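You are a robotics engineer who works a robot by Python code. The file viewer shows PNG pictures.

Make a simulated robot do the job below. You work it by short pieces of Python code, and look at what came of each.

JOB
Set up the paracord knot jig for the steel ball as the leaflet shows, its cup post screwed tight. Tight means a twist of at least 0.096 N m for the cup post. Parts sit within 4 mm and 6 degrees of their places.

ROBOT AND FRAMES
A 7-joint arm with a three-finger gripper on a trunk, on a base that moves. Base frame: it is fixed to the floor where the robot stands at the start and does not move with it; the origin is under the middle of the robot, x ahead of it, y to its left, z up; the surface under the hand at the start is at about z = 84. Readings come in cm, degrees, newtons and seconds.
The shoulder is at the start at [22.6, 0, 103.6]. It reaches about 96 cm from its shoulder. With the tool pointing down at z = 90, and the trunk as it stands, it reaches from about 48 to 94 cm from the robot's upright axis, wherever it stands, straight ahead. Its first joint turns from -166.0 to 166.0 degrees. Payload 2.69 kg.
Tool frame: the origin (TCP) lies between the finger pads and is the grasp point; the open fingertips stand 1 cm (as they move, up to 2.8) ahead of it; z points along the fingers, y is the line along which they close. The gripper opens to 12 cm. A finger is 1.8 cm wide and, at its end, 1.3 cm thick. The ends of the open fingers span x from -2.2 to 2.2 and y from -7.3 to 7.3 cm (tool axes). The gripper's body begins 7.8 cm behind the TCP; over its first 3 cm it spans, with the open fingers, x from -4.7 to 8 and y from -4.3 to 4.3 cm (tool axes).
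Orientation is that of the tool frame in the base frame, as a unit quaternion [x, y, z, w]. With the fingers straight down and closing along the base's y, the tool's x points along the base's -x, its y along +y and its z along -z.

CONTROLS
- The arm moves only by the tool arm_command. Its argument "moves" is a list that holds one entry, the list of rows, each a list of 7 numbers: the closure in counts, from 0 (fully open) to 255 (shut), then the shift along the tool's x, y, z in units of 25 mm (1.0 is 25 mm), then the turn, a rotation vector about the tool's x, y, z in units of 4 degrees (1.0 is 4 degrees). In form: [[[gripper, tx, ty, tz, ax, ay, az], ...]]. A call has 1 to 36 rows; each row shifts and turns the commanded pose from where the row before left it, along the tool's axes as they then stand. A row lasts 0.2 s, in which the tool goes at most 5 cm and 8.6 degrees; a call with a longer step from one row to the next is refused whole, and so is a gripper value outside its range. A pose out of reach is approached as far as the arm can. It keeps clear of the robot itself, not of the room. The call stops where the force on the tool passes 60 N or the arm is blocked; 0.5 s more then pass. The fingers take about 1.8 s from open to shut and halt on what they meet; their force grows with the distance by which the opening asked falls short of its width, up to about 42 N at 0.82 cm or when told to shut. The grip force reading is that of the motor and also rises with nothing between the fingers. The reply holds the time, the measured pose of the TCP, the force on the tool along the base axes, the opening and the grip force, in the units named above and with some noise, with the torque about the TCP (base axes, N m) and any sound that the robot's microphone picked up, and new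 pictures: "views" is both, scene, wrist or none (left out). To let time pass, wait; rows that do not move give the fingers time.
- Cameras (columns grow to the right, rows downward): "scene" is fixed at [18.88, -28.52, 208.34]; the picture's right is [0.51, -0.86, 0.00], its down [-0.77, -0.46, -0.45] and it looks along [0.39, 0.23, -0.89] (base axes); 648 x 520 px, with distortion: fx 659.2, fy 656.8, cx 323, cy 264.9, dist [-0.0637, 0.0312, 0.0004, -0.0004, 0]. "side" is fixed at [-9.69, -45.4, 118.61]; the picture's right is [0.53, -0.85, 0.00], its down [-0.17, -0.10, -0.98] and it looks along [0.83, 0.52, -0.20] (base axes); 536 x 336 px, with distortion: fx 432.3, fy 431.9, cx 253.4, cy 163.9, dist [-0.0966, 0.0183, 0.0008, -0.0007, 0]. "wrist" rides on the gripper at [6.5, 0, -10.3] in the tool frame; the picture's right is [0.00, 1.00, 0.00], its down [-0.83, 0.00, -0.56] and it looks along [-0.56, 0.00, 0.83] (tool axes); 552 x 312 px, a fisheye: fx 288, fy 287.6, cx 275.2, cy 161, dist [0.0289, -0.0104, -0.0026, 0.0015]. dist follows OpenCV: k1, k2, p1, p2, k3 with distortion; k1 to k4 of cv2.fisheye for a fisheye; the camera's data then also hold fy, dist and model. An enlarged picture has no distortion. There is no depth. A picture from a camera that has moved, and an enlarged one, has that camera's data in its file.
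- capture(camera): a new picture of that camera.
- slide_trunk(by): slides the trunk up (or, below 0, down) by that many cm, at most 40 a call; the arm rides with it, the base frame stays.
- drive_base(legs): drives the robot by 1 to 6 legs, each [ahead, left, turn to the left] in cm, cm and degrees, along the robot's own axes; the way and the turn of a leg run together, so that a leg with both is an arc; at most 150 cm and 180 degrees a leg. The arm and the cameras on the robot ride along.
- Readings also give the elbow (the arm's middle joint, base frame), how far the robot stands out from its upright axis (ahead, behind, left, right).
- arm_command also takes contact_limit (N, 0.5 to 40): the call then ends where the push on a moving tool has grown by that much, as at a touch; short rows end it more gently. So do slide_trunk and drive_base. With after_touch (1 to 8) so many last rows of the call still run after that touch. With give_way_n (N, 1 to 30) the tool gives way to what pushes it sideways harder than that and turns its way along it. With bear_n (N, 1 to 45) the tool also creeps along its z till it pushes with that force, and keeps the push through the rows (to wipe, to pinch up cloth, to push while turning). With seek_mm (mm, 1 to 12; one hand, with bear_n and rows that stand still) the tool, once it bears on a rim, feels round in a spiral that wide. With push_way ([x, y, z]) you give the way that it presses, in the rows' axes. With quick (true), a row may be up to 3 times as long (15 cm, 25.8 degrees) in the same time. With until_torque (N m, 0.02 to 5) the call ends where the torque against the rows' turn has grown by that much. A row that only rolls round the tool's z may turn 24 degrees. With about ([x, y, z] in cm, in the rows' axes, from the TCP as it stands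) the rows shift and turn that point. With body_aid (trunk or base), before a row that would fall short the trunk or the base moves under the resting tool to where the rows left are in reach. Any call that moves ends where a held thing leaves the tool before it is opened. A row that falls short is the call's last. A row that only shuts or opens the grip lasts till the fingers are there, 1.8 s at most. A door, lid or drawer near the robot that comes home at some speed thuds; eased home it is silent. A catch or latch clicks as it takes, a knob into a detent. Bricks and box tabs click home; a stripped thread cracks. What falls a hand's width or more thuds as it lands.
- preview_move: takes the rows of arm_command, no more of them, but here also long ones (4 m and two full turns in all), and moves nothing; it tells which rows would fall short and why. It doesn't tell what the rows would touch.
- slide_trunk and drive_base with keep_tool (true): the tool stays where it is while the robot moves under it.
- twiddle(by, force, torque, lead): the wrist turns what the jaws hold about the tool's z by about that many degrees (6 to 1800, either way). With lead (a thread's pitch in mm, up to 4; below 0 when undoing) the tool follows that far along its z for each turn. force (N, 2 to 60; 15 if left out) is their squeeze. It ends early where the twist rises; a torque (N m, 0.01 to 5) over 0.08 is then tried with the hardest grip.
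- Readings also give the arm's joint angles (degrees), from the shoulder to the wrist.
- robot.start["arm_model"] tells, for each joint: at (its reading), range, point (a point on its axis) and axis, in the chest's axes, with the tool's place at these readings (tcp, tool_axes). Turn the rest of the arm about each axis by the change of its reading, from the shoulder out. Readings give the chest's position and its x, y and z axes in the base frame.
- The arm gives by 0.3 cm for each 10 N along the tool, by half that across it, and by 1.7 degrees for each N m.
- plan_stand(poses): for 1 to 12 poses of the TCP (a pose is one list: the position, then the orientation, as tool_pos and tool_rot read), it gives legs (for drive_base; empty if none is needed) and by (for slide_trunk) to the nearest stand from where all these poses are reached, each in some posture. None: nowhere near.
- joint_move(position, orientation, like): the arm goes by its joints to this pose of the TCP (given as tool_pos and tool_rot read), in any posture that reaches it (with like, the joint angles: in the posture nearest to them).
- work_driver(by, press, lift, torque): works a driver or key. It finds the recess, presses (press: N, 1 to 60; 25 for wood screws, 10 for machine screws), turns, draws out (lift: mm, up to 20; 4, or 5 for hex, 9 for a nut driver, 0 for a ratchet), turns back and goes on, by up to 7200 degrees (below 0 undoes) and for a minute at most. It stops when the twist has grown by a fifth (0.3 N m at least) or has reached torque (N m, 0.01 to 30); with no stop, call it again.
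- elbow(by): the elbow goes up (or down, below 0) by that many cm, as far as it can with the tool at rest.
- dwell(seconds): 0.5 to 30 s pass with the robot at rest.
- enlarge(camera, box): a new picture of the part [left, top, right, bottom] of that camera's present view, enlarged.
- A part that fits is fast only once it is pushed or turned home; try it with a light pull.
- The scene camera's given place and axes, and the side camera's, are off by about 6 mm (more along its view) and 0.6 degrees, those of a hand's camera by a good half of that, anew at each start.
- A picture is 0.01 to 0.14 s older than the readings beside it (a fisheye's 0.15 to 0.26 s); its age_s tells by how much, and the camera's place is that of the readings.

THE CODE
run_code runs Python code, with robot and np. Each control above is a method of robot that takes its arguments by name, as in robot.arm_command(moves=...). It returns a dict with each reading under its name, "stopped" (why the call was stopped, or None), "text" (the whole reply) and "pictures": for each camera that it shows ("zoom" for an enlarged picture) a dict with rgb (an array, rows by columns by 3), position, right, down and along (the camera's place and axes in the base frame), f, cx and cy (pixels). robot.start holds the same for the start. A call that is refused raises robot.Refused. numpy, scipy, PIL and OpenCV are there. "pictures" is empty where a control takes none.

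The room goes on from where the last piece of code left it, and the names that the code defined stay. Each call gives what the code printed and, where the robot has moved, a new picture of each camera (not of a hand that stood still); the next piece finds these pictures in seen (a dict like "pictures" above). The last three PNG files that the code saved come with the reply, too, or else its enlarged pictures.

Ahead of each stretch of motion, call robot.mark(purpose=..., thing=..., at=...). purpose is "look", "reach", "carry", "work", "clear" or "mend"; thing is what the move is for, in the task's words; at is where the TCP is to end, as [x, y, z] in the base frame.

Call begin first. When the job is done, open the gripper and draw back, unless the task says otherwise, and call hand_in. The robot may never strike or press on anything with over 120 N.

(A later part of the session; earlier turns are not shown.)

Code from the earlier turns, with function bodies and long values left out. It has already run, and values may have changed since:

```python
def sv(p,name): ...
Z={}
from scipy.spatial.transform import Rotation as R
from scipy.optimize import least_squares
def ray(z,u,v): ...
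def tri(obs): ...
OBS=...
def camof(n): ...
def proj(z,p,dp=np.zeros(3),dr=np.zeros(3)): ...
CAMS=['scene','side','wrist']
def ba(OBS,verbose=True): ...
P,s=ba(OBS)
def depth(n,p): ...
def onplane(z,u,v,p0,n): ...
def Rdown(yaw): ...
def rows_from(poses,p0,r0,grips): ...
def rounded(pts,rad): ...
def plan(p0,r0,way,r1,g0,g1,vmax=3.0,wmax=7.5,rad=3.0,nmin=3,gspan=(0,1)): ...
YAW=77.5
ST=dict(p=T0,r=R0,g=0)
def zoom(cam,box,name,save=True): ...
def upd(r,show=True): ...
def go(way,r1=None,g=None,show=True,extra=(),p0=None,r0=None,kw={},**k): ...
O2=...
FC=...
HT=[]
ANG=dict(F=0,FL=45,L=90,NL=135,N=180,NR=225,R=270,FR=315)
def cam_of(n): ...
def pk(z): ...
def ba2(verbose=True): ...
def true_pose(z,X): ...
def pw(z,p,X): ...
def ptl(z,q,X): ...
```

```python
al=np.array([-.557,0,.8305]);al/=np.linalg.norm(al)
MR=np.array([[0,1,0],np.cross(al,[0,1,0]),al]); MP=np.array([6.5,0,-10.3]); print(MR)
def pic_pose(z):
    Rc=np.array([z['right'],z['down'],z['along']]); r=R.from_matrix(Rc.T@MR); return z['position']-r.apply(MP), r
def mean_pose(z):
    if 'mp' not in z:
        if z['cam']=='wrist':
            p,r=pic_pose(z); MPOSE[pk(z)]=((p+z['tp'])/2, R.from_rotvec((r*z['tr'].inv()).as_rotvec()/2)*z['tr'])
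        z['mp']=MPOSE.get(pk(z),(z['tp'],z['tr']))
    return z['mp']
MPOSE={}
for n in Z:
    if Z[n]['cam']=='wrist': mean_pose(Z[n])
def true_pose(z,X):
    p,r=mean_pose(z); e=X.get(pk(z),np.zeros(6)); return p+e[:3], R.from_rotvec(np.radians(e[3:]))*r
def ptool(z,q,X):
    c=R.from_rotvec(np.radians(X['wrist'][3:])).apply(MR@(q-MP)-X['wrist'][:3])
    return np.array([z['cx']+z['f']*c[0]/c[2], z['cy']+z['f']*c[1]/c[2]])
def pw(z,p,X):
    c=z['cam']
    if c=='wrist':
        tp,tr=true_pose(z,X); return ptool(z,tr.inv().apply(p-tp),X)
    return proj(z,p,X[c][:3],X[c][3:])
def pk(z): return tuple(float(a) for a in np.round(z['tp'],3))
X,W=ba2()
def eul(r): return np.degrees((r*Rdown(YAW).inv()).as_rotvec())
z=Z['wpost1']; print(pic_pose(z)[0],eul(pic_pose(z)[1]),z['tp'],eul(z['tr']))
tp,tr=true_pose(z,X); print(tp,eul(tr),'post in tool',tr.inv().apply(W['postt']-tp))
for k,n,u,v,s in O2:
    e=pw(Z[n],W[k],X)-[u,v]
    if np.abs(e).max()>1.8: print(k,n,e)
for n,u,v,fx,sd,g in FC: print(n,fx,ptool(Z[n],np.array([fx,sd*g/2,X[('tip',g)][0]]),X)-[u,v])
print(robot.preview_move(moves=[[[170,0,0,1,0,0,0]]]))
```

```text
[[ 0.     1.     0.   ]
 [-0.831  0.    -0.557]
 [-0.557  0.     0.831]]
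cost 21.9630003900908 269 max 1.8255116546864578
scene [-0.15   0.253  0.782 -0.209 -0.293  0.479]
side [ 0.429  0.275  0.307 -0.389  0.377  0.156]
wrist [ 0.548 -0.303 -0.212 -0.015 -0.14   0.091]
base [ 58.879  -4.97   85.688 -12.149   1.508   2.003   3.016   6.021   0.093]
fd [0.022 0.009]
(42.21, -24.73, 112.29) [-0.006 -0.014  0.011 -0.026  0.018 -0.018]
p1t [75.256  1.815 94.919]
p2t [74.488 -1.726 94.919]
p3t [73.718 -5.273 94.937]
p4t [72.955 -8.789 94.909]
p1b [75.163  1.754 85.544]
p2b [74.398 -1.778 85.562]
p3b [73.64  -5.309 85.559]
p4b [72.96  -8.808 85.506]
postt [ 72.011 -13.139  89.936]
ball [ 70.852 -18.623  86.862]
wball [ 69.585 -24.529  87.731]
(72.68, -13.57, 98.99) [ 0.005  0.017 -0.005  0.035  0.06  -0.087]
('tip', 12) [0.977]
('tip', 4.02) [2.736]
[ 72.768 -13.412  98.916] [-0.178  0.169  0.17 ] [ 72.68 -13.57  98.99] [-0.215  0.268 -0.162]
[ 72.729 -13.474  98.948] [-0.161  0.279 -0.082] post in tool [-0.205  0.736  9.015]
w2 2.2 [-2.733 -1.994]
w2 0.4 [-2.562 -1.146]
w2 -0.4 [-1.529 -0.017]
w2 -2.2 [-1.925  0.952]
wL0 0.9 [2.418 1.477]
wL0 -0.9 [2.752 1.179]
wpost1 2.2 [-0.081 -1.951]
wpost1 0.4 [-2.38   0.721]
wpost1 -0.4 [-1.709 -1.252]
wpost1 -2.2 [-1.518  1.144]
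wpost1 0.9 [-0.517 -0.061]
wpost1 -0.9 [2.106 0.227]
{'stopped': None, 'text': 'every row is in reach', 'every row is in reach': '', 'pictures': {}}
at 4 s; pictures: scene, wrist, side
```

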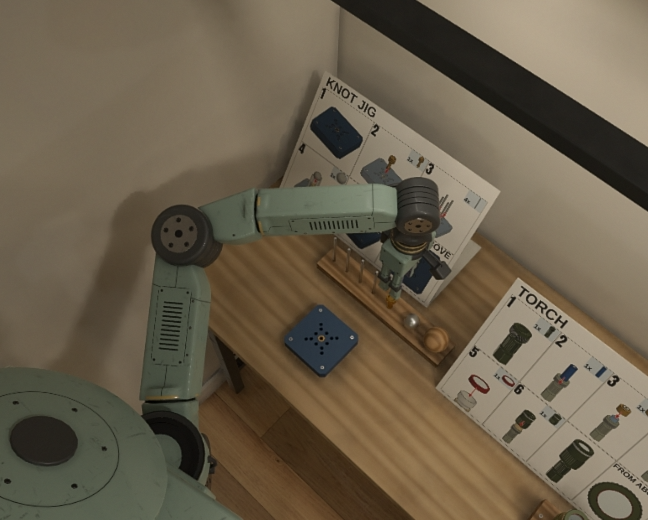

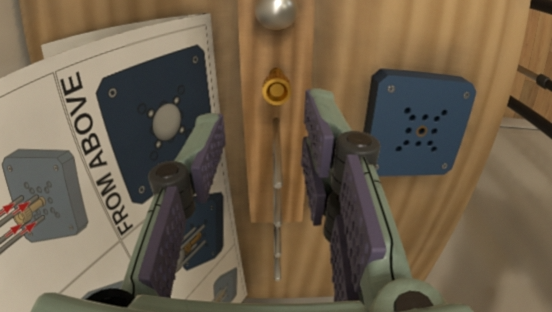

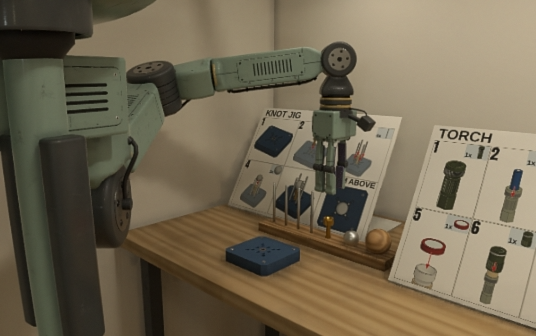

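```python
robot.mark(purpose='reach',thing='cup post',at=[72.03,-13.14,91.0])
r=go([[72.03,-13.14,95.5],[72.03,-13.14,91.0]],Rdown(YAW),g=185,p0=tp,r0=tr,vmax=2.0)
zoom('wrist',[195,70,335,210],'wpost2')
zoom('side',[285,190,375,246],'spost2')
z=Z['wpost2']; print(pic_pose(z)[0],eul(pic_pose(z)[1]),eul(z['tr']),'pred',pw(z,W['postt'],X))
```

```text
t: 5.4
tool_pos: [71.93, -13.12, 91.05]
tool_rot: [-0.625, 0.78, 0.0, 0.003]
wrist_force: [-0.4, -0.2, -0.6]
moment: [0.02, 0.0, -0.04]
finger_gap: 3.43
grip_force: 0.0
joint angles: [-36.0, 105.5, 87.0, 98.9, 74.6, 90.5, 39.2]
elbow: [52.5, 17.65, 113.3]
joints allow a turn about the tool's z of: [130.0, -220.0]
trunk travel left (down, up): [-61.3, 0.0]
robot x, y, heading: [0.2, 0.19, -0.0]
stands out: [76.8, 30.6, 30.6, 30.6]
chest position: [12.6, 0.05, 103.47]
chest axes: [[1.0, 0.0, 0.0], [0.0, 1.0, 0.0], [0.0, 0.0, 1.0]]
[ 72.102 -13.124  91.025] [ 0.152 -0.321  0.115] [ 0.215 -0.268 -0.091] pred [270.91  307.266]
at 5 s; pictures: scene, wrist, side, wpost2.png, spost2.png
```

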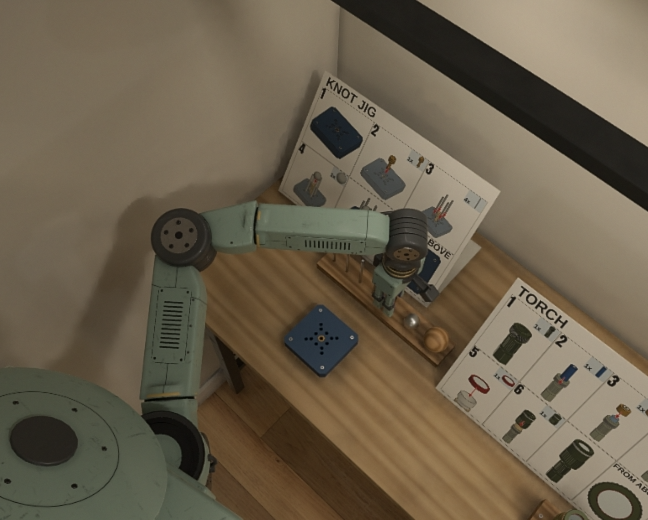

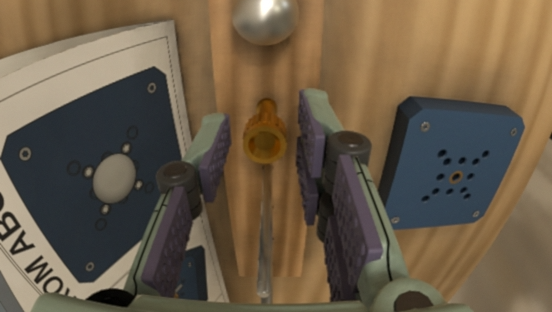

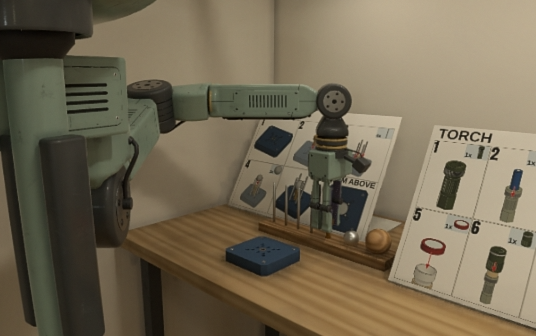

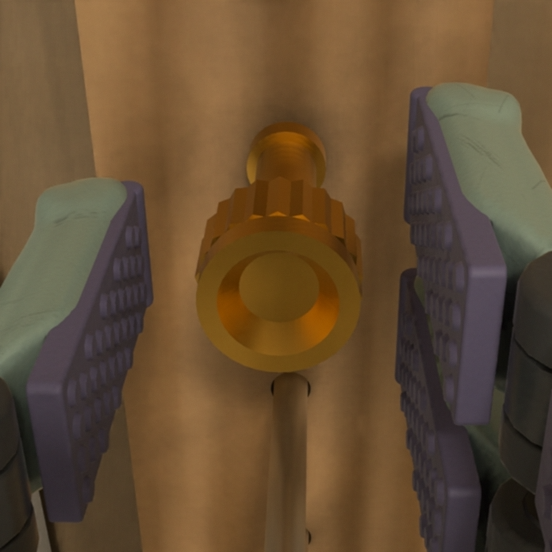

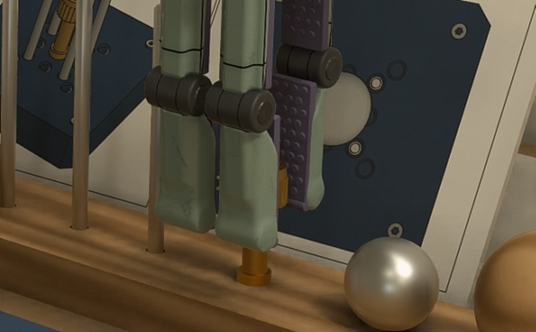

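```python
zoom('wrist',[390,105,525,240],'wbase2')
zoom('wrist',[215,0,315,70],'wball2')
zoom('wrist',[215,220,315,312],'wpin2')
z=Z['wbase2']
for k in sorted(W):
    if k[0]=='h' or k[:3] in ('scr','ctr'): print(k,pw(z,W[k],X))
```

```text
ctr [209.53  280.906]
hF [154.506 280.939]
hFL [140.214 320.183]
hFLo [107.186 338.898]
hFR [176.921 238.391]
hFRo [159.373 215.514]
hL [188.698 322.584]
hN [264.592 280.872]
hNL [239.63  320.147]
hNLo [253.985 338.862]
hNR [284.725 238.298]
hNRo [325.228 215.346]
hR [232.233 235.487]
scrFL [ 17.438 392.612]
scrFR [104.36  143.207]
scrNL [295.583 392.636]
scrNR [459.912 142.687]
at 5 s; pictures: wbase2.png, wball2.png, wpin2.png
```

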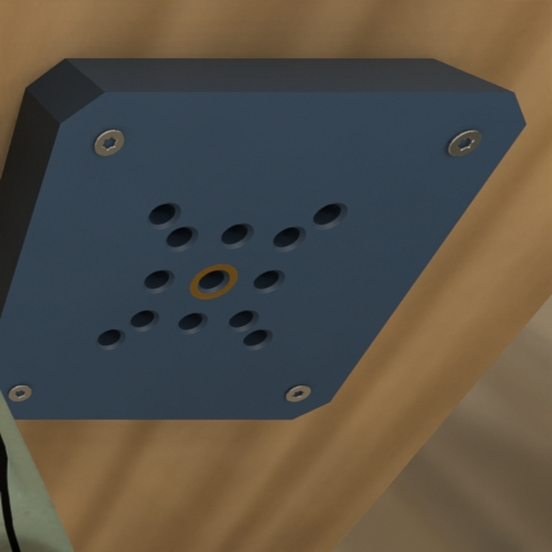

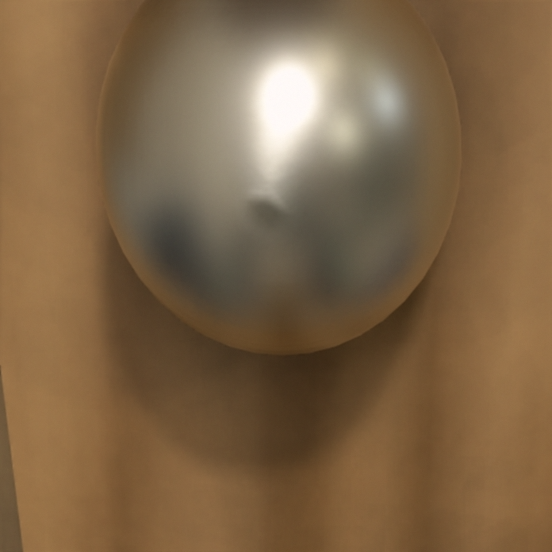

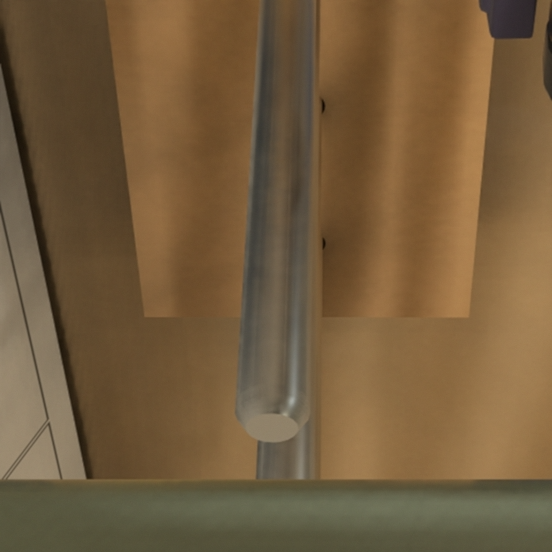

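```python
for k,u,v in [('scrFR',109,142.5),('scrNR',464.5,143),('scrNL',298.5,393.5),('scrFL',20,393.5),('ctr',213.5,281.5),('hFRo',164,215.5),('hNRo',330,215.5),('hFLo',110.5,339),('hNLo',257.5,339.5)]: O2.append((k,'wbase2',u,v,1))
O2+=[('postt','wpost2',278.5,303.5,1.5),('p4b','wpost2',291,387,1.5),('p4t','wpin2',272,428,1.5)]
X,W=ba2()
z=Z['wpost2']; tp,tr=true_pose(z,X); print(tp,eul(tr),'post in tool',tr.inv().apply(W['postt']-tp))
def dep(z,p):
    tp,tr=true_pose(z,X); q=tr.inv().apply(p-tp); return (MR@(q-MP)-X['wrist'][:3])[2]
print('head d',164/z['f']*dep(z,W['postt']),'pin d',76/Z['wpin2']['f']*dep(z,W['p4t']-[0,0,.15]),'tip d',52/Z['wpin2']['f']*dep(z,W['p4t']),'ball d',2*np.sin(np.arctan(365/2/Z['wball2']['f']))*dep(z,W['ball']),'rack hole',39/z['f']*dep(z,W['p4b']))
print(pw(Z['wball2'],W['ball'],X))
```

```text
cost 25.526134735432166 299 max 1.7950925511469318
scene [-0.129  0.212  0.935 -0.175 -0.299  0.403]
side [ 0.371  0.238  0.379 -0.378  0.319  0.122]
wrist [ 0.539 -0.293 -0.206 -0.063 -0.173  0.079]
base [ 58.851  -5.005  85.74  -12.223   1.505   2.      3.012   6.012   0.09 ]
fd [0.021 0.009]
(42.21, -24.73, 112.29) [-0.003 -0.021  0.016 -0.031  0.006 -0.068]
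p1t [75.207  1.744 94.949]
p2t [74.436 -1.79  94.954]
p3t [73.665 -5.327 94.975]
p4t [72.894 -8.847 94.977]
p1b [75.11   1.686 85.595]
p2b [74.342 -1.838 85.613]
p3b [73.582 -5.362 85.609]
p4b [72.898 -8.862 85.535]
postt [ 71.952 -13.176  89.971]
ball [ 70.785 -18.652  86.907]
wball [ 69.515 -24.547  87.774]
(72.68, -13.57, 98.99) [-0.045  0.007  0.006  0.026  0.06  -0.142]
(71.93, -13.12, 91.05) [ 0.047  0.016 -0.016 -0.008  0.02   0.081]
('tip', 12) [0.979]
('tip', 4.02) [2.74]
[ 72.063 -13.106  91.022] [ 0.176 -0.274  0.093] post in tool [0.096 0.098 1.05 ]
head d 2.006263771424634 pin d 0.6175216522212652 tip d 0.41801281133672424 ball d 3.2193517808428056 rack hole 0.699338808867331
[277.853 161.186]
at 5 s; pictures: none, as the robot has not moved
```

```python
dr=tr.inv().apply(-eul(tr)*0.5)/4
rows=[[200,0.09/2.5,0.05/2.5,0,*dr],[228,0,0,0,0,0,0],[228,0,0,0,0,0,0]]
r=upd(robot.arm_command(moves=[[[float(a) for a in x] for x in rows]])); ST['g']=228
z=zoom('wrist',[195,70,335,210],'wpost3'); print(mean_pose(z)[0],eul(mean_pose(z)[1]),ptool(z,np.array([0,0.04,1.05]),X))
```

```text
t: 6.7
tool_pos: [71.92, -13.22, 91.09]
tool_rot: [-0.625, 0.78, 0.0, 0.003]
wrist_force: [-0.5, 0.5, -0.8]
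mean force: [0.27, -0.01, -0.11]
moment: [-0.01, 0.0, 0.02]
finger_gap: 1.98
grip_force: 25.3
joint angles: [-36.0, 105.5, 87.0, 99.0, 74.5, 90.4, 39.1]
elbow: [52.5, 17.65, 113.3]
joints allow a turn about the tool's z of: [130.0, -220.0]
trunk travel left (down, up): [-61.3, 0.0]
robot x, y, heading: [0.2, 0.19, -0.0]
stands out: [76.7, 30.6, 30.6, 30.6]
chest position: [12.6, 0.05, 103.47]
chest axes: [[1.0, 0.0, 0.0], [0.0, 1.0, 0.0], [0.0, 0.0, 1.0]]
[ 71.91  -13.159  91.061] [ 0.139 -0.227  0.05 ] [273.726 311.057]
at 7 s; pictures: scene, wrist, side, wpost3.png
```

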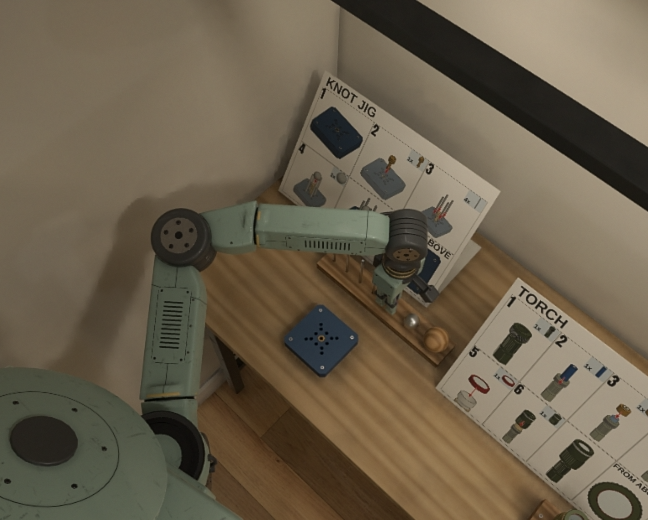

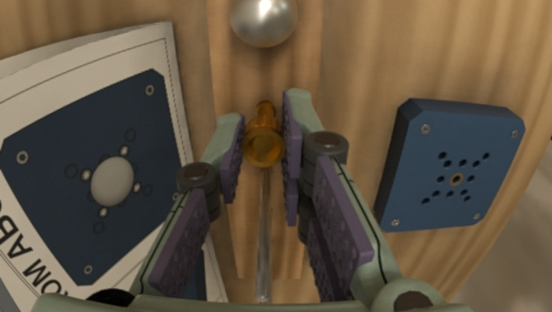

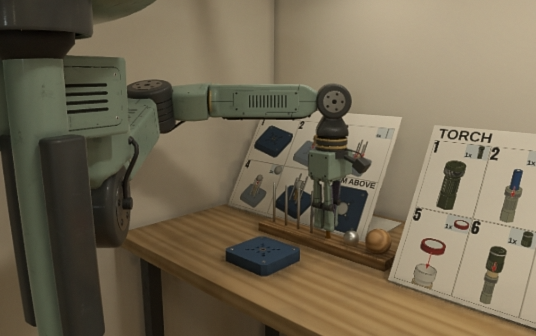

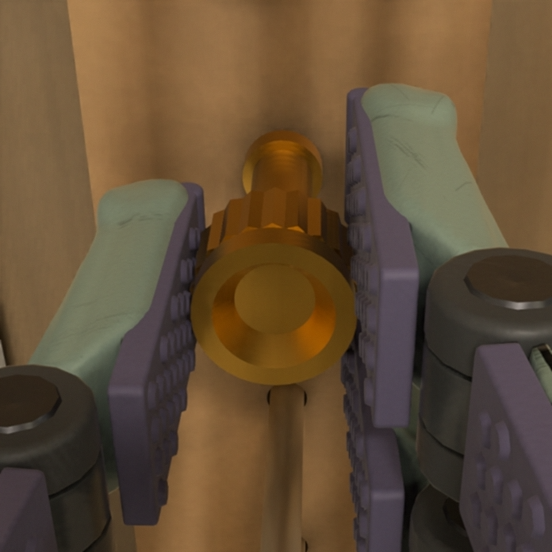

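```python
C=W['ctr'].copy()
robot.mark(purpose='carry',thing='cup post',at=[float(C[0]),float(C[1]),92.2])
p0=np.array([71.97,-13.18,91.04]); r0=R.from_rotvec(np.radians([.06,-.1,0.05]))*Rdown(YAW)
r=go([[71.97,-13.18,95.2],[C[0],C[1],95.2],[C[0],C[1],93.6]],Rdown(YAW),p0=p0,r0=r0,rad=2.0,vmax=2.2)
z=zoom('wrist',[200,30,340,170],'wins1'); print(mean_pose(z)[0],eul(mean_pose(z)[1]))
zoom('side',[218,210,308,266],'sins1')
zoom('scene',[268,290,376,376],'cins1')
```

```text
t: 9.8
tool_pos: [58.76, -4.88, 93.71]
tool_rot: [-0.625, 0.781, 0.003, 0.001]
wrist_force: [-0.6, 0.5, -0.5]
moment: [-0.03, -0.01, -0.01]
finger_gap: 1.98
grip_force: 24.2
joint angles: [-58.9, 107.0, 75.3, 125.8, 67.7, 91.8, 33.2]
elbow: [43.37, 27.56, 114.9]
joints allow a turn about the tool's z of: [140.0, -210.0]
trunk travel left (down, up): [-61.3, 0.0]
robot x, y, heading: [0.2, 0.19, -0.0]
stands out: [63.6, 30.6, 34.2, 30.6]
chest position: [12.6, 0.05, 103.47]
chest axes: [[1.0, 0.0, 0.0], [0.0, 1.0, 0.0], [0.0, 0.0, 1.0]]
[58.802 -4.814 93.557] [0.308 0.193 0.04 ]
at 10 s; pictures: scene, wrist, side, wins1.png, sins1.png, cins1.png
```

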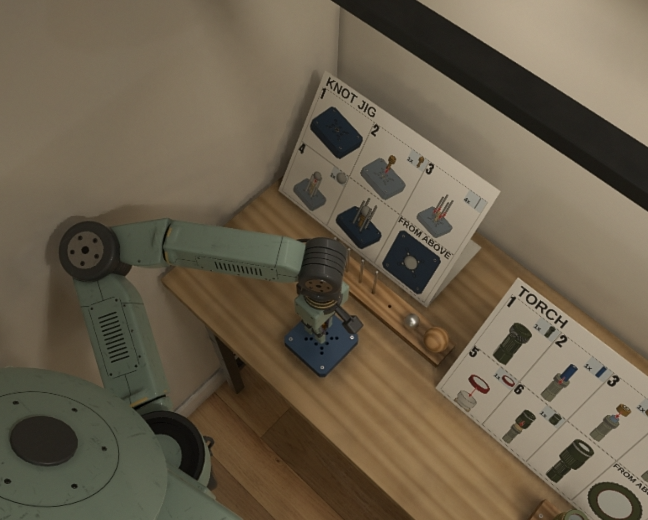

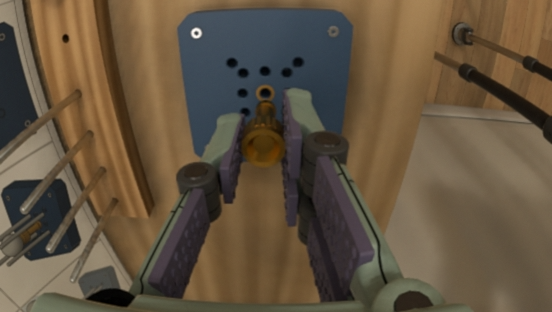

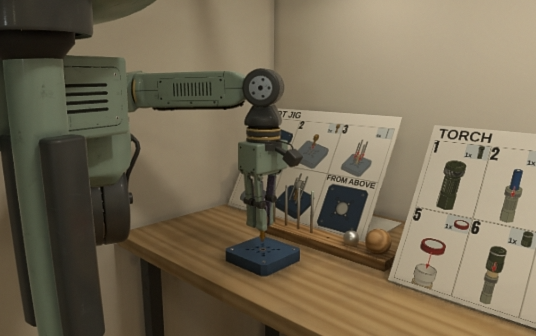

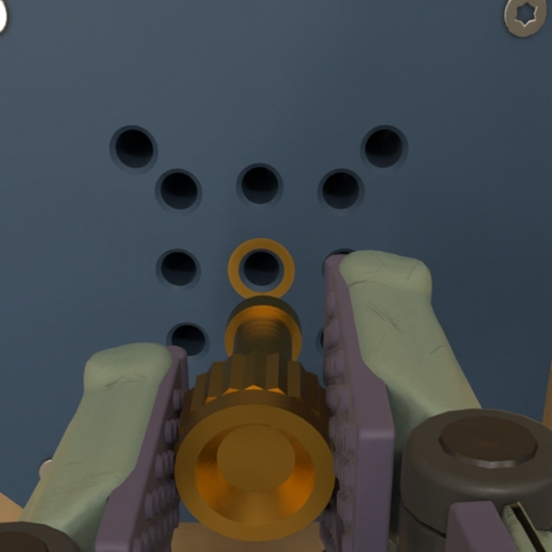

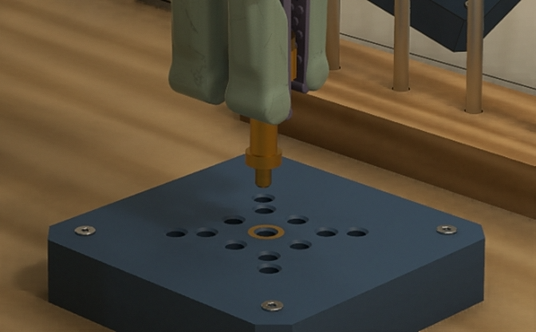

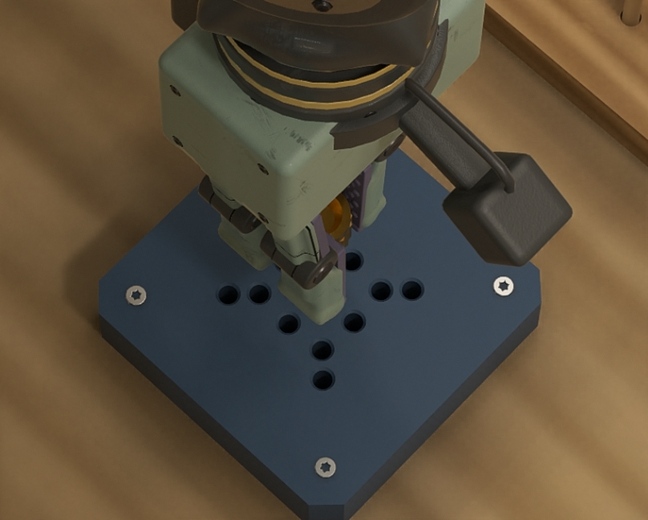

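```python
for k,u,v in [('scrNR',526,14),('ctr',261.5,269),('hFRo',133.5,149),('hFR',178.5,190),('hR',260,185.5),('hNR',341,190),('hNRo',384.5,148.5),('hF',178.5,269)]: O2.append((k,'wins1',u,v,1))
X,W=ba2()
z=Z['wins1']; tp,tr=true_pose(z,X); print(tp,eul(tr))
def solve_tool(obs,q0=(0,0,5)):
    s=least_squares(lambda q: np.concatenate([ptl(Z[n],q,X)-[u,v] for n,u,v in obs]),np.array(q0,float)); return s.x,s.fun
q,e=solve_tool([('wins1',263.5,339),('sins1',263.3,153.5)]); print('collar top',q,e,tp+tr.apply(q))
for zz in [5.4,5.5,6.2,6.3]: print(zz,ptl(Z['sins1'],np.array([q[0],q[1],zz]),X))
print('ctr',W['ctr'],pw(Z['sins1'],W['ctr'],X))
print(ptool(z,np.array([0,0.04,1.05]),X))
```

```text
cost 30.17187935827309 321 max 1.810103221941608
scene [-0.191  0.168  0.799 -0.159 -0.308  0.365]
side [ 0.271  0.267  0.28  -0.38   0.285  0.112]
wrist [ 0.543 -0.283 -0.217 -0.106 -0.157  0.088]
base [ 58.834  -4.956  85.687 -12.298   1.507   2.005   3.016   6.018   0.094]
fd [0.025 0.008]
(42.21, -24.73, 112.29) [-0.018 -0.013  0.023  0.005  0.023 -0.058]
p1t [75.223  1.793 94.912]
p2t [74.448 -1.744 94.916]
p3t [73.673 -5.286 94.938]
p4t [72.896 -8.813 94.947]
p1b [75.12   1.733 85.544]
p2b [74.347 -1.794 85.56 ]
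p3b [73.585 -5.322 85.557]
p4b [72.903 -8.826 85.477]
postt [ 71.95  -13.147  89.924]
ball [ 70.777 -18.63   86.855]
wball [ 69.502 -24.533  87.723]
(72.68, -13.57, 98.99) [-0.051  0.029 -0.007  0.038  0.053 -0.202]
(71.93, -13.12, 91.05) [ 0.043  0.033 -0.04   0.004  0.011  0.022]
(58.76, -4.88, 93.71) [ 0.024 -0.052  0.029 -0.025 -0.036  0.1  ]
('tip', 12) [0.98]
('tip', 4.02) [2.747]
[58.826 -4.866 93.586] [0.283 0.157 0.14 ]
collar top [-0.008  0.044  5.133] [-0.317 -0.472 -1.109 -0.417] [58.77  -4.823 88.453]
5.4 [262.106 160.738]
5.5 [262.075 163.605]
6.2 [261.853 183.636]
6.3 [261.822 186.492]
ctr [58.834 -4.956 85.687] [266.21  232.204]
[254.649 469.893]
at 10 s; pictures: none, as the robot has not moved
```

```python
def relrows(deltas,g,tr):
    return [[float(g)]+[float(a) for a in tr.inv().apply(d)/2.5]+[0.,0.,0.] for d in deltas]
d=[[.03,-.06,-.4],[.035,-.075,-.5],[0,0,-.4],[0,0,-.25]]+[[0,0,-.1]]*8
r=upd(robot.arm_command(moves=[relrows(d,228,tr)],contact_limit=3))
z=zoom('wrist',[200,30,340,170],'wins2'); print(mean_pose(z)[0],eul(mean_pose(z)[1]))
zoom('side',[218,215,308,271],'sins2')
```

```text
t: 12.2
tool_pos: [58.94, -4.97, 91.77]
tool_rot: [-0.625, 0.781, 0.003, 0.001]
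wrist_force: [0.4, 0.9, 0.8]
moment: [0.01, 0.0, -0.01]
finger_gap: 1.98
grip_force: 24.8
joint angles: [-58.6, 106.0, 77.8, 126.8, 70.0, 90.3, 32.6]
elbow: [43.62, 27.54, 114.16]
joints allow a turn about the tool's z of: [140.0, -210.0]
trunk travel left (down, up): [-61.3, 0.0]
robot x, y, heading: [0.2, 0.19, -0.0]
stands out: [63.6, 30.6, 34.3, 30.6]
chest position: [12.6, 0.05, 103.47]
chest axes: [[1.0, 0.0, 0.0], [0.0, 1.0, 0.0], [0.0, 0.0, 1.0]]
stopped in row 9: the force on the tool changed by as much as was asked; the commanded pose now lies on the row's line, as far along as the tool got
[58.936 -4.946 91.775] [ 0.334  0.181 -0.024]
at 12 s; pictures: scene, wrist, side, wins2.png, sins2.png
```

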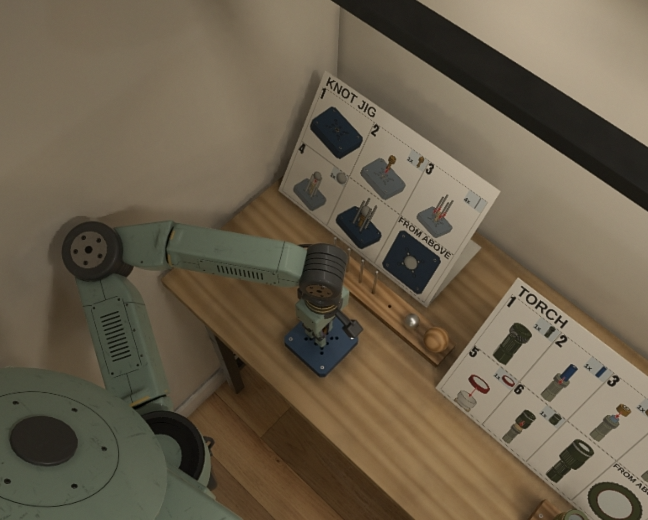

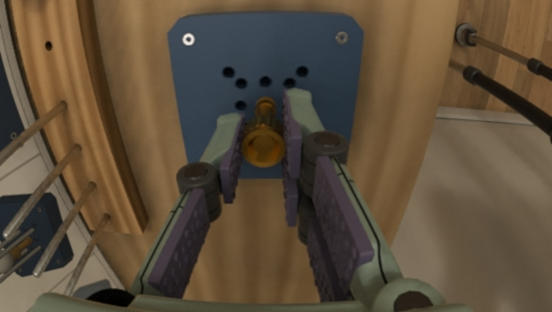

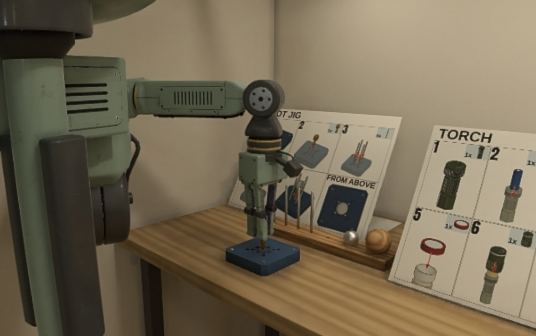

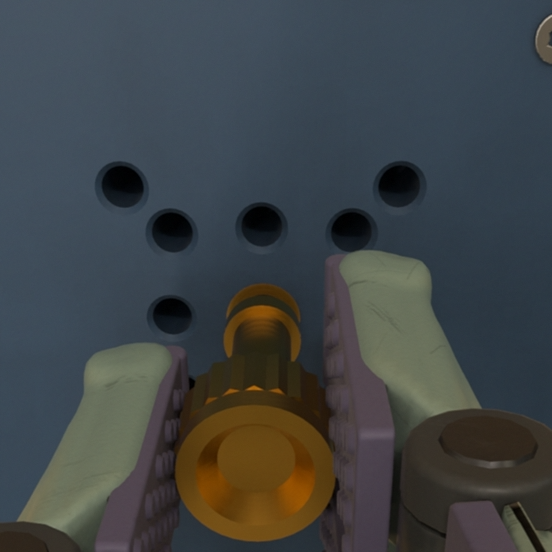

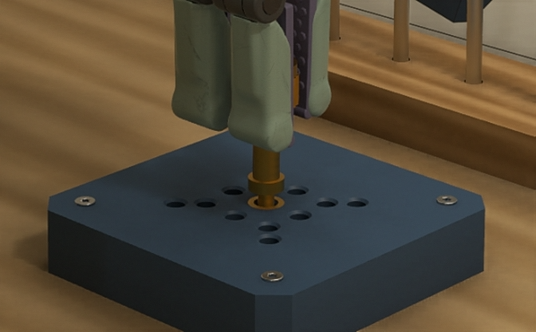

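```python
robot.mark(purpose='work',thing='cup post',at=[58.87,-4.97,91.2])
r=upd(robot.arm_command(moves=[[[228,0,0,0,0,0,a] for a in [0,1,2,2.5,2.5,2,1]]],bear_n=4))
z=zoom('side',[218,215,308,271],'sins3')
```

```text
t: 13.9
tool_pos: [58.91, -5.1, 91.83]
tool_rot: [-0.289, 0.957, 0.002, 0.002]
wrist_force: [-0.6, 0.6, 2.4]
moment: [0.0, 0.04, 0.02]
finger_gap: 1.98
grip_force: 24.8
joint angles: [-57.2, 100.4, 75.3, 126.9, 72.9, 95.6, 74.6]
elbow: [44.66, 27.84, 111.11]
joints allow a turn about the tool's z of: [100.0, -250.0]
trunk travel left (down, up): [-61.3, 0.0]
robot x, y, heading: [0.2, 0.19, -0.0]
stands out: [63.7, 30.6, 34.0, 30.6]
chest position: [12.58, 0.05, 103.48]
chest axes: [[1.0, -0.0001, 0.0002], [0.0001, 1.0, 0.0], [-0.0002, 0.0, 1.0]]
at 14 s; pictures: scene, wrist, side, sins3.png
```

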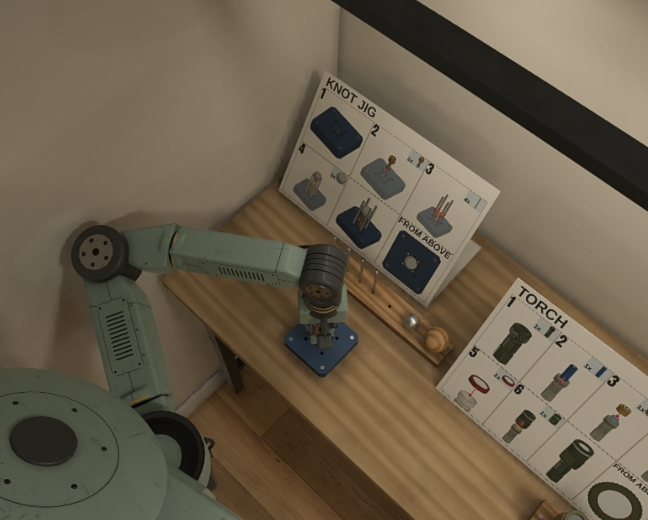

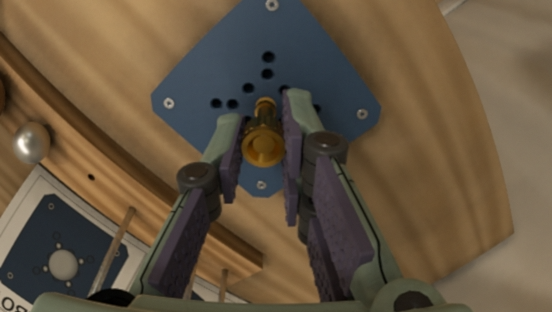

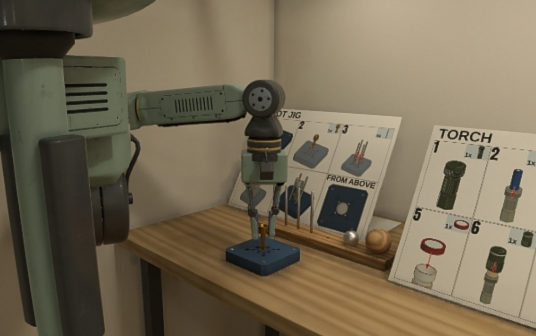

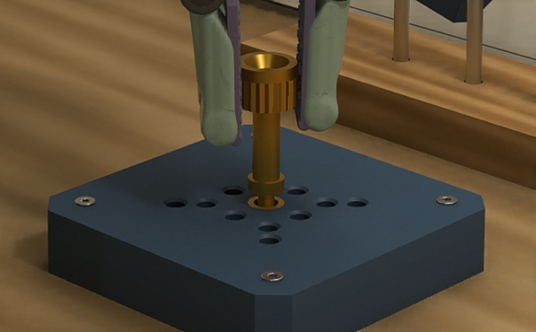

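```python
r=upd(robot.twiddle(by=360,force=15,torque=0.14,lead=1.0))
z=zoom('side',[218,215,308,271],'sins4')
```

```text
t: 29.9
tool_pos: [58.92, -5.13, 91.64]
tool_rot: [-0.289, 0.957, 0.003, 0.002]
wrist_force: [-0.2, 0.4, 0.0]
mean force: [-0.02, -0.31, -1.08]
moment: [-0.01, -0.02, 0.0]
finger_gap: 2.92
grip_force: 0.0
joint angles: [-56.9, 99.6, 75.0, 127.1, 73.4, 96.3, 74.0]
elbow: [44.75, 27.5, 110.35]
trunk travel left (down, up): [-61.3, 0.0]
robot x, y, heading: [0.2, 0.19, -0.0]
stands out: [63.7, 30.6, 34.0, 30.6]
chest position: [12.6, 0.05, 103.47]
chest axes: [[1.0, 0.0, 0.0], [0.0, 1.0, 0.0], [0.0, 0.0, 1.0]]
fingers rolled: 360.0
strokes: 3
at 30 s; pictures: scene, wrist, side, sins4.png
```

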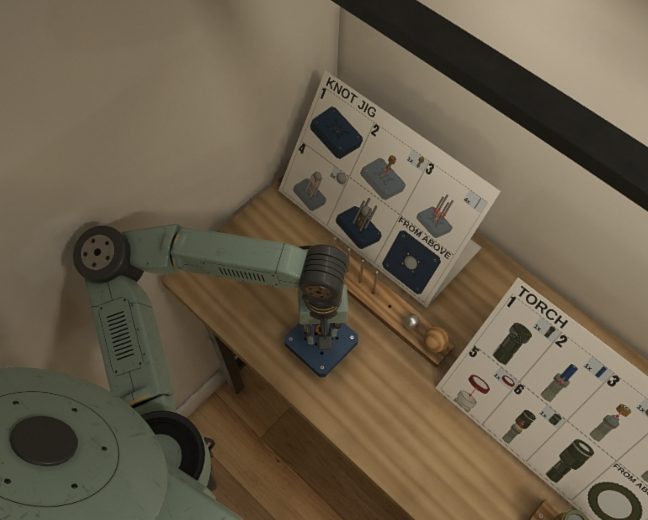

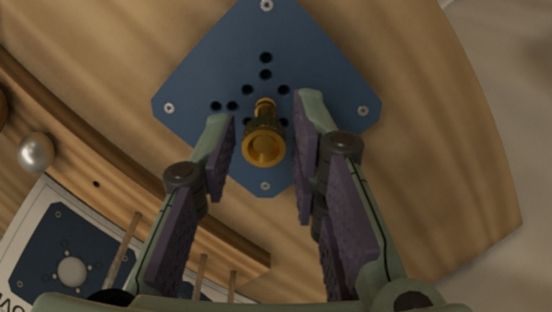

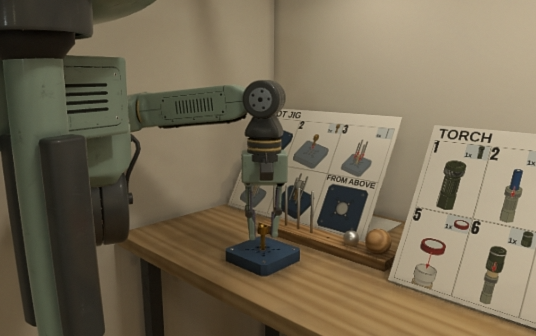

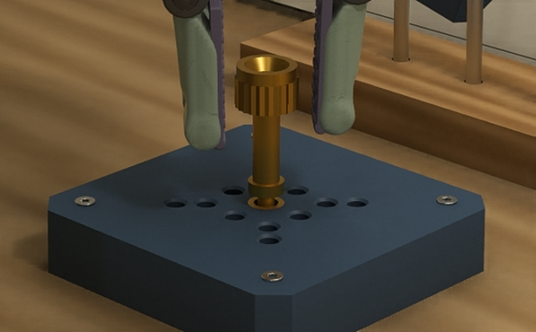

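```python
r=upd(robot.twiddle(by=1800,force=15,torque=0.14,lead=1.0))
z=zoom('side',[218,215,308,271],'sins5')
```

```text
t: 90.0
tool_pos: [58.86, -4.99, 91.87]
tool_rot: [0.958, -0.288, -0.003, -0.002]
wrist_force: [0.3, 0.4, 0.9]
mean force: [0.47, -0.12, 0.04]
moment: [-0.01, 0.01, -0.01]
finger_gap: 2.94
grip_force: 0.1
joint angles: [-60.6, 117.1, 83.0, 127.0, 64.0, 79.7, -32.1]
elbow: [41.0, 25.92, 120.77]
trunk travel left (down, up): [-61.6, -0.2]
robot x, y, heading: [0.2, 0.19, -0.0]
stands out: [66.8, 30.6, 33.4, 30.6]
chest position: [12.7, -0.07, 103.68]
chest axes: [[1.0, 0.0, 0.0], [0.0, 1.0, 0.0], [0.0, 0.0, 1.0]]
fingers rolled: 1381.0
strokes: 10
stopped: the twist at the wrist rose to the torque asked for
at 90 s; pictures: scene, wrist, side, sins5.png
```

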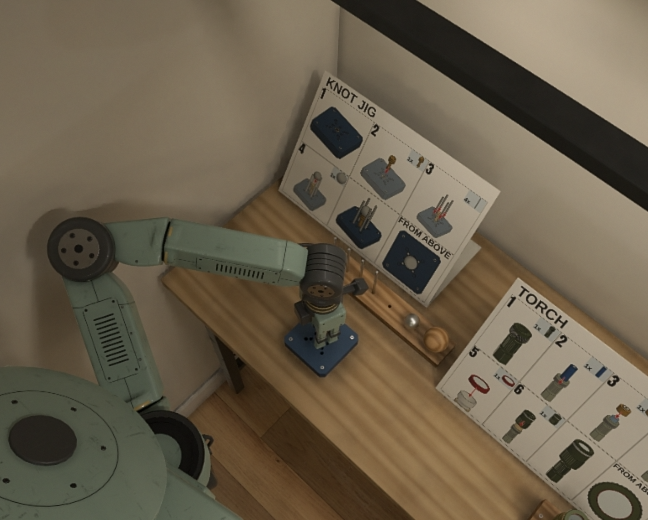

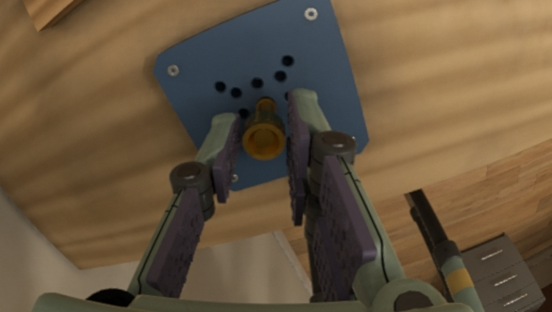

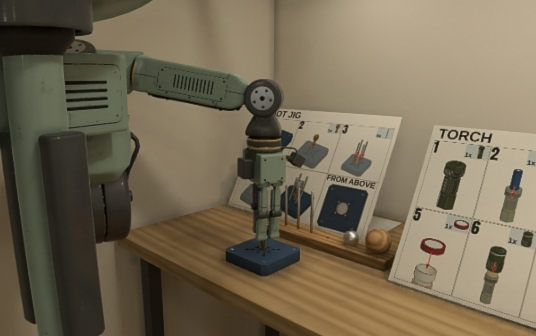

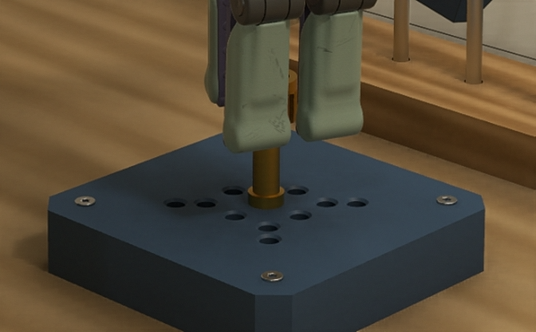

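```python
z=zoom('wrist',[200,30,340,170],'wins5',save=False); p0,r0=mean_pose(z); print(p0,(r0*R.from_quat([0,1,0,0]).inv()).as_euler('zxy',degrees=True))
YAW=77.6; RD=Rdown(YAW); EX=RD.apply([1,0,0]); EY=RD.apply([0,1,0])
OFF=-0.65
def pin_grasp(k): return W[k+'t']-OFF*EX+[0,0,0.1]
g=pin_grasp('p4'); print(g)
ST['g']=193
robot.mark(purpose='reach',thing='pin',at=[float(a) for a in g])
r=go([[p0[0],p0[1],99.8],[g[0],g[1],99.8],g],RD,g=212,p0=p0,r0=r0,rad=3.0,vmax=2.6,gspan=(0.35,0.7))
z=zoom('wrist',[205,70,325,190],'wp4a'); print(mean_pose(z)[0],eul(mean_pose(z)[1]),'pred',pw(z,W['p4t'],X),pw(z,W['p4b'],X))
zoom('wrist',[375,85,500,210],'wp4b')
zoom('side',[265,160,355,216],'sp4a')
```

```text
[58.837 -4.913 91.836] [146.651   0.33    0.241]
[72.757 -9.448 95.047]
t: 93.9
tool_pos: [72.71, -9.52, 95.11]
tool_rot: [-0.625, 0.781, 0.003, 0.0]
wrist_force: [-1.3, -0.9, -0.9]
moment: [-0.02, 0.01, -0.02]
finger_gap: 2.1
grip_force: 0.0
joint angles: [-38.9, 102.4, 79.3, 96.5, 76.2, 99.3, 42.8]
elbow: [52.22, 19.22, 112.08]
joints allow a turn about the tool's z of: [130.0, -220.0]
trunk travel left (down, up): [-61.6, -0.2]
robot x, y, heading: [0.2, 0.19, -0.0]
stands out: [77.8, 30.6, 30.6, 30.6]
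chest position: [12.7, -0.07, 103.67]
chest axes: [[1.0, 0.0, -0.0001], [0.0, 1.0, 0.0], [0.0001, 0.0, 1.0]]
[72.721 -9.486 95.135] [ 0.245  0.208 -0.139] pred [264.938 463.803] [283.311 125.407]
at 94 s; pictures: scene, wrist, side, wp4a.png, wp4b.png, sp4a.png
```

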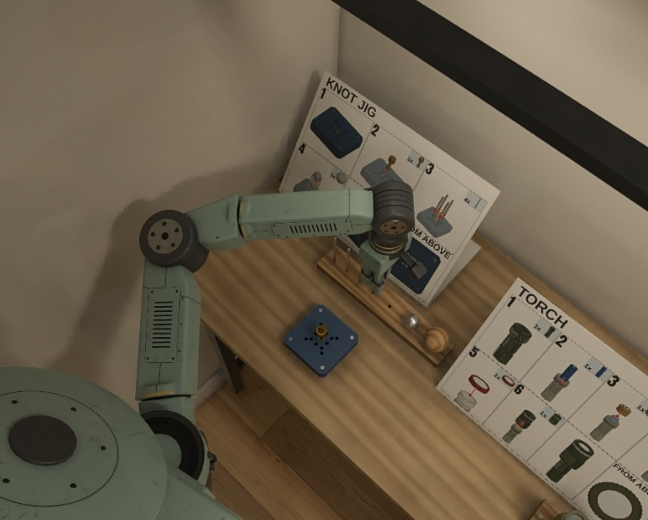

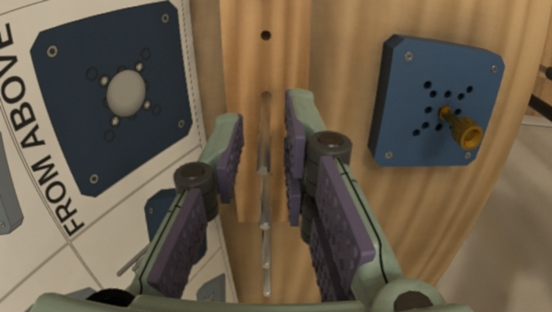

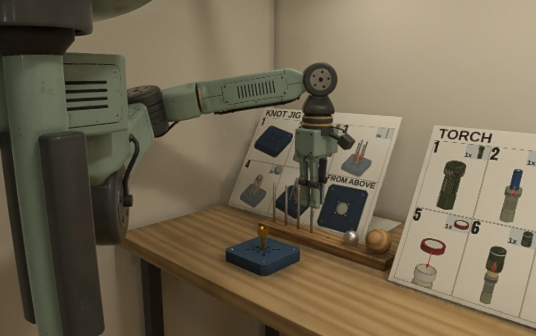

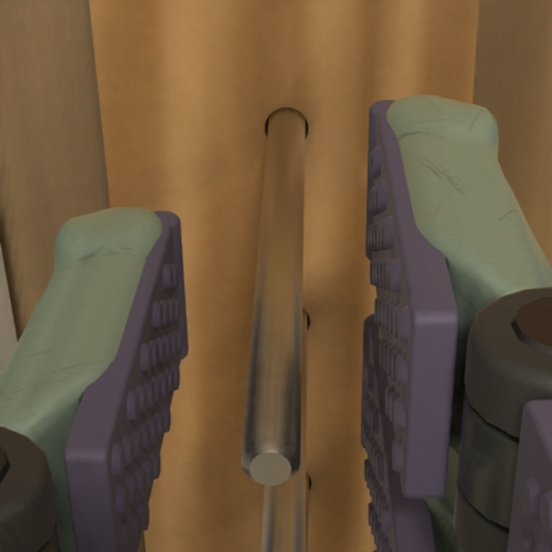

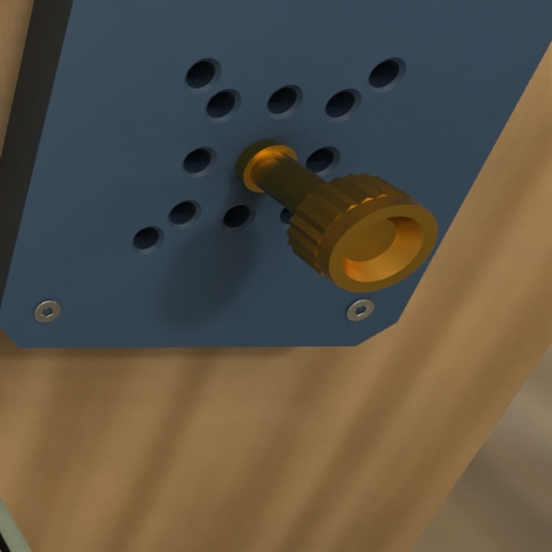

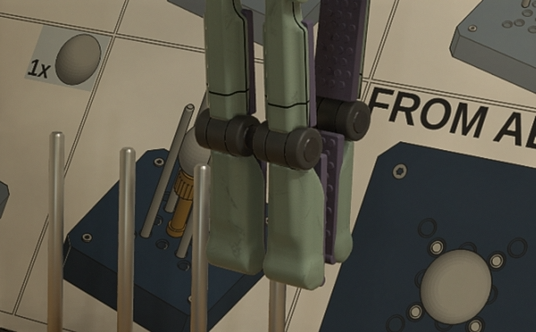

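```python
def localize(obs):
    z0=Z[obs[0][1]]; key=pk(z0)
    def res(e):
        X[key]=e
        return np.concatenate([e/np.array([.12,.12,.12,.1,.1,.15])]+[(pw(Z[n],W[k],X)-[u,v])/1.2 for k,n,u,v in obs])
    s=least_squares(res,np.zeros(6)); X[key]=s.x; print('loc',s.x,'rms px',np.sqrt(np.mean(s.fun[6:]**2))*1.2)
    return true_pose(z0,X)
obs=[('p4t','wp4a',270.5,469),('p4b','wp4a',287,128),('scrFL','wp4b',47.5,311),('scrNL','wp4b',360.5,310),('hFRo','wp4b',203,74.5),('hNRo','wp4b',387,74),('hFLo','wp4b',148,238.5),('hR','wp4b',284.5,100.5)]
tp,tr=localize(obs); print(tp,eul(tr))
a=tr.inv().apply(W['p4t']-tp); b=tr.inv().apply(W['p4b']-tp); print(a,b)
W['cup']=least_squares(lambda q: np.r_[pw(Z['wp4b'],q,X)-[383,247.5],(q[:2]-W['ctr'][:2])/.02],W['ctr']+[0,0,4.4]).x; print('cup',W['cup'])
```

```text
loc [ 0.053 -0.03  -0.064  0.014  0.001  0.004] rms px 0.3880528607201266
[72.774 -9.516 95.071] [ 0.258  0.209 -0.135]
[-0.712  0.033  0.127] [-0.667 -0.02   9.596]
cup [58.828 -4.963 90.107]
at 94 s; pictures: none, as the robot has not moved
```

```python
def cmd(rows,**k):
    r=robot.arm_command(moves=[[[float(a) for a in x] for x in rows]],**k); ST['g']=rows[-1][0]; return upd(r)
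GP=252
r=cmd([[225,-0.05/2.5,0.02/2.5,0,0,0,0],[GP,0,0,0,0,0,0],[GP,0,0,0,0,0,0]])
z=zoom('wrist',[205,70,325,190],'wp4c'); print(mean_pose(z)[0],eul(mean_pose(z)[1]),ptool(z,np.array([-.65,0,.13]),X))
zoom('side',[265,180,355,236],'sp4c')
```

```text
t: 95.5
tool_pos: [72.56, -9.45, 95.02]
tool_rot: [-0.625, 0.781, 0.002, 0.0]
wrist_force: [-0.6, 0.5, 0.1]
mean force: [-0.41, 0.09, 0.29]
moment: [-0.04, 0.0, 0.01]
finger_gap: 0.59
grip_force: 41.1
joint angles: [-39.0, 102.4, 79.3, 96.7, 76.2, 99.2, 42.8]
elbow: [51.85, 19.35, 112.01]
joints allow a turn about the tool's z of: [130.0, -220.0]
trunk travel left (down, up): [-61.6, -0.2]
robot x, y, heading: [0.2, 0.19, -0.0]
stands out: [77.7, 30.6, 30.6, 30.6]
chest position: [12.7, -0.07, 103.68]
chest axes: [[1.0, 0.0, 0.0], [0.0, 1.0, 0.0], [0.0, 0.0, 1.0]]
[72.67  -9.437 95.053] [ 0.14   0.178 -0.145] [267.171 463.742]
at 96 s; pictures: scene, wrist, side, wp4c.png, sp4c.png
```

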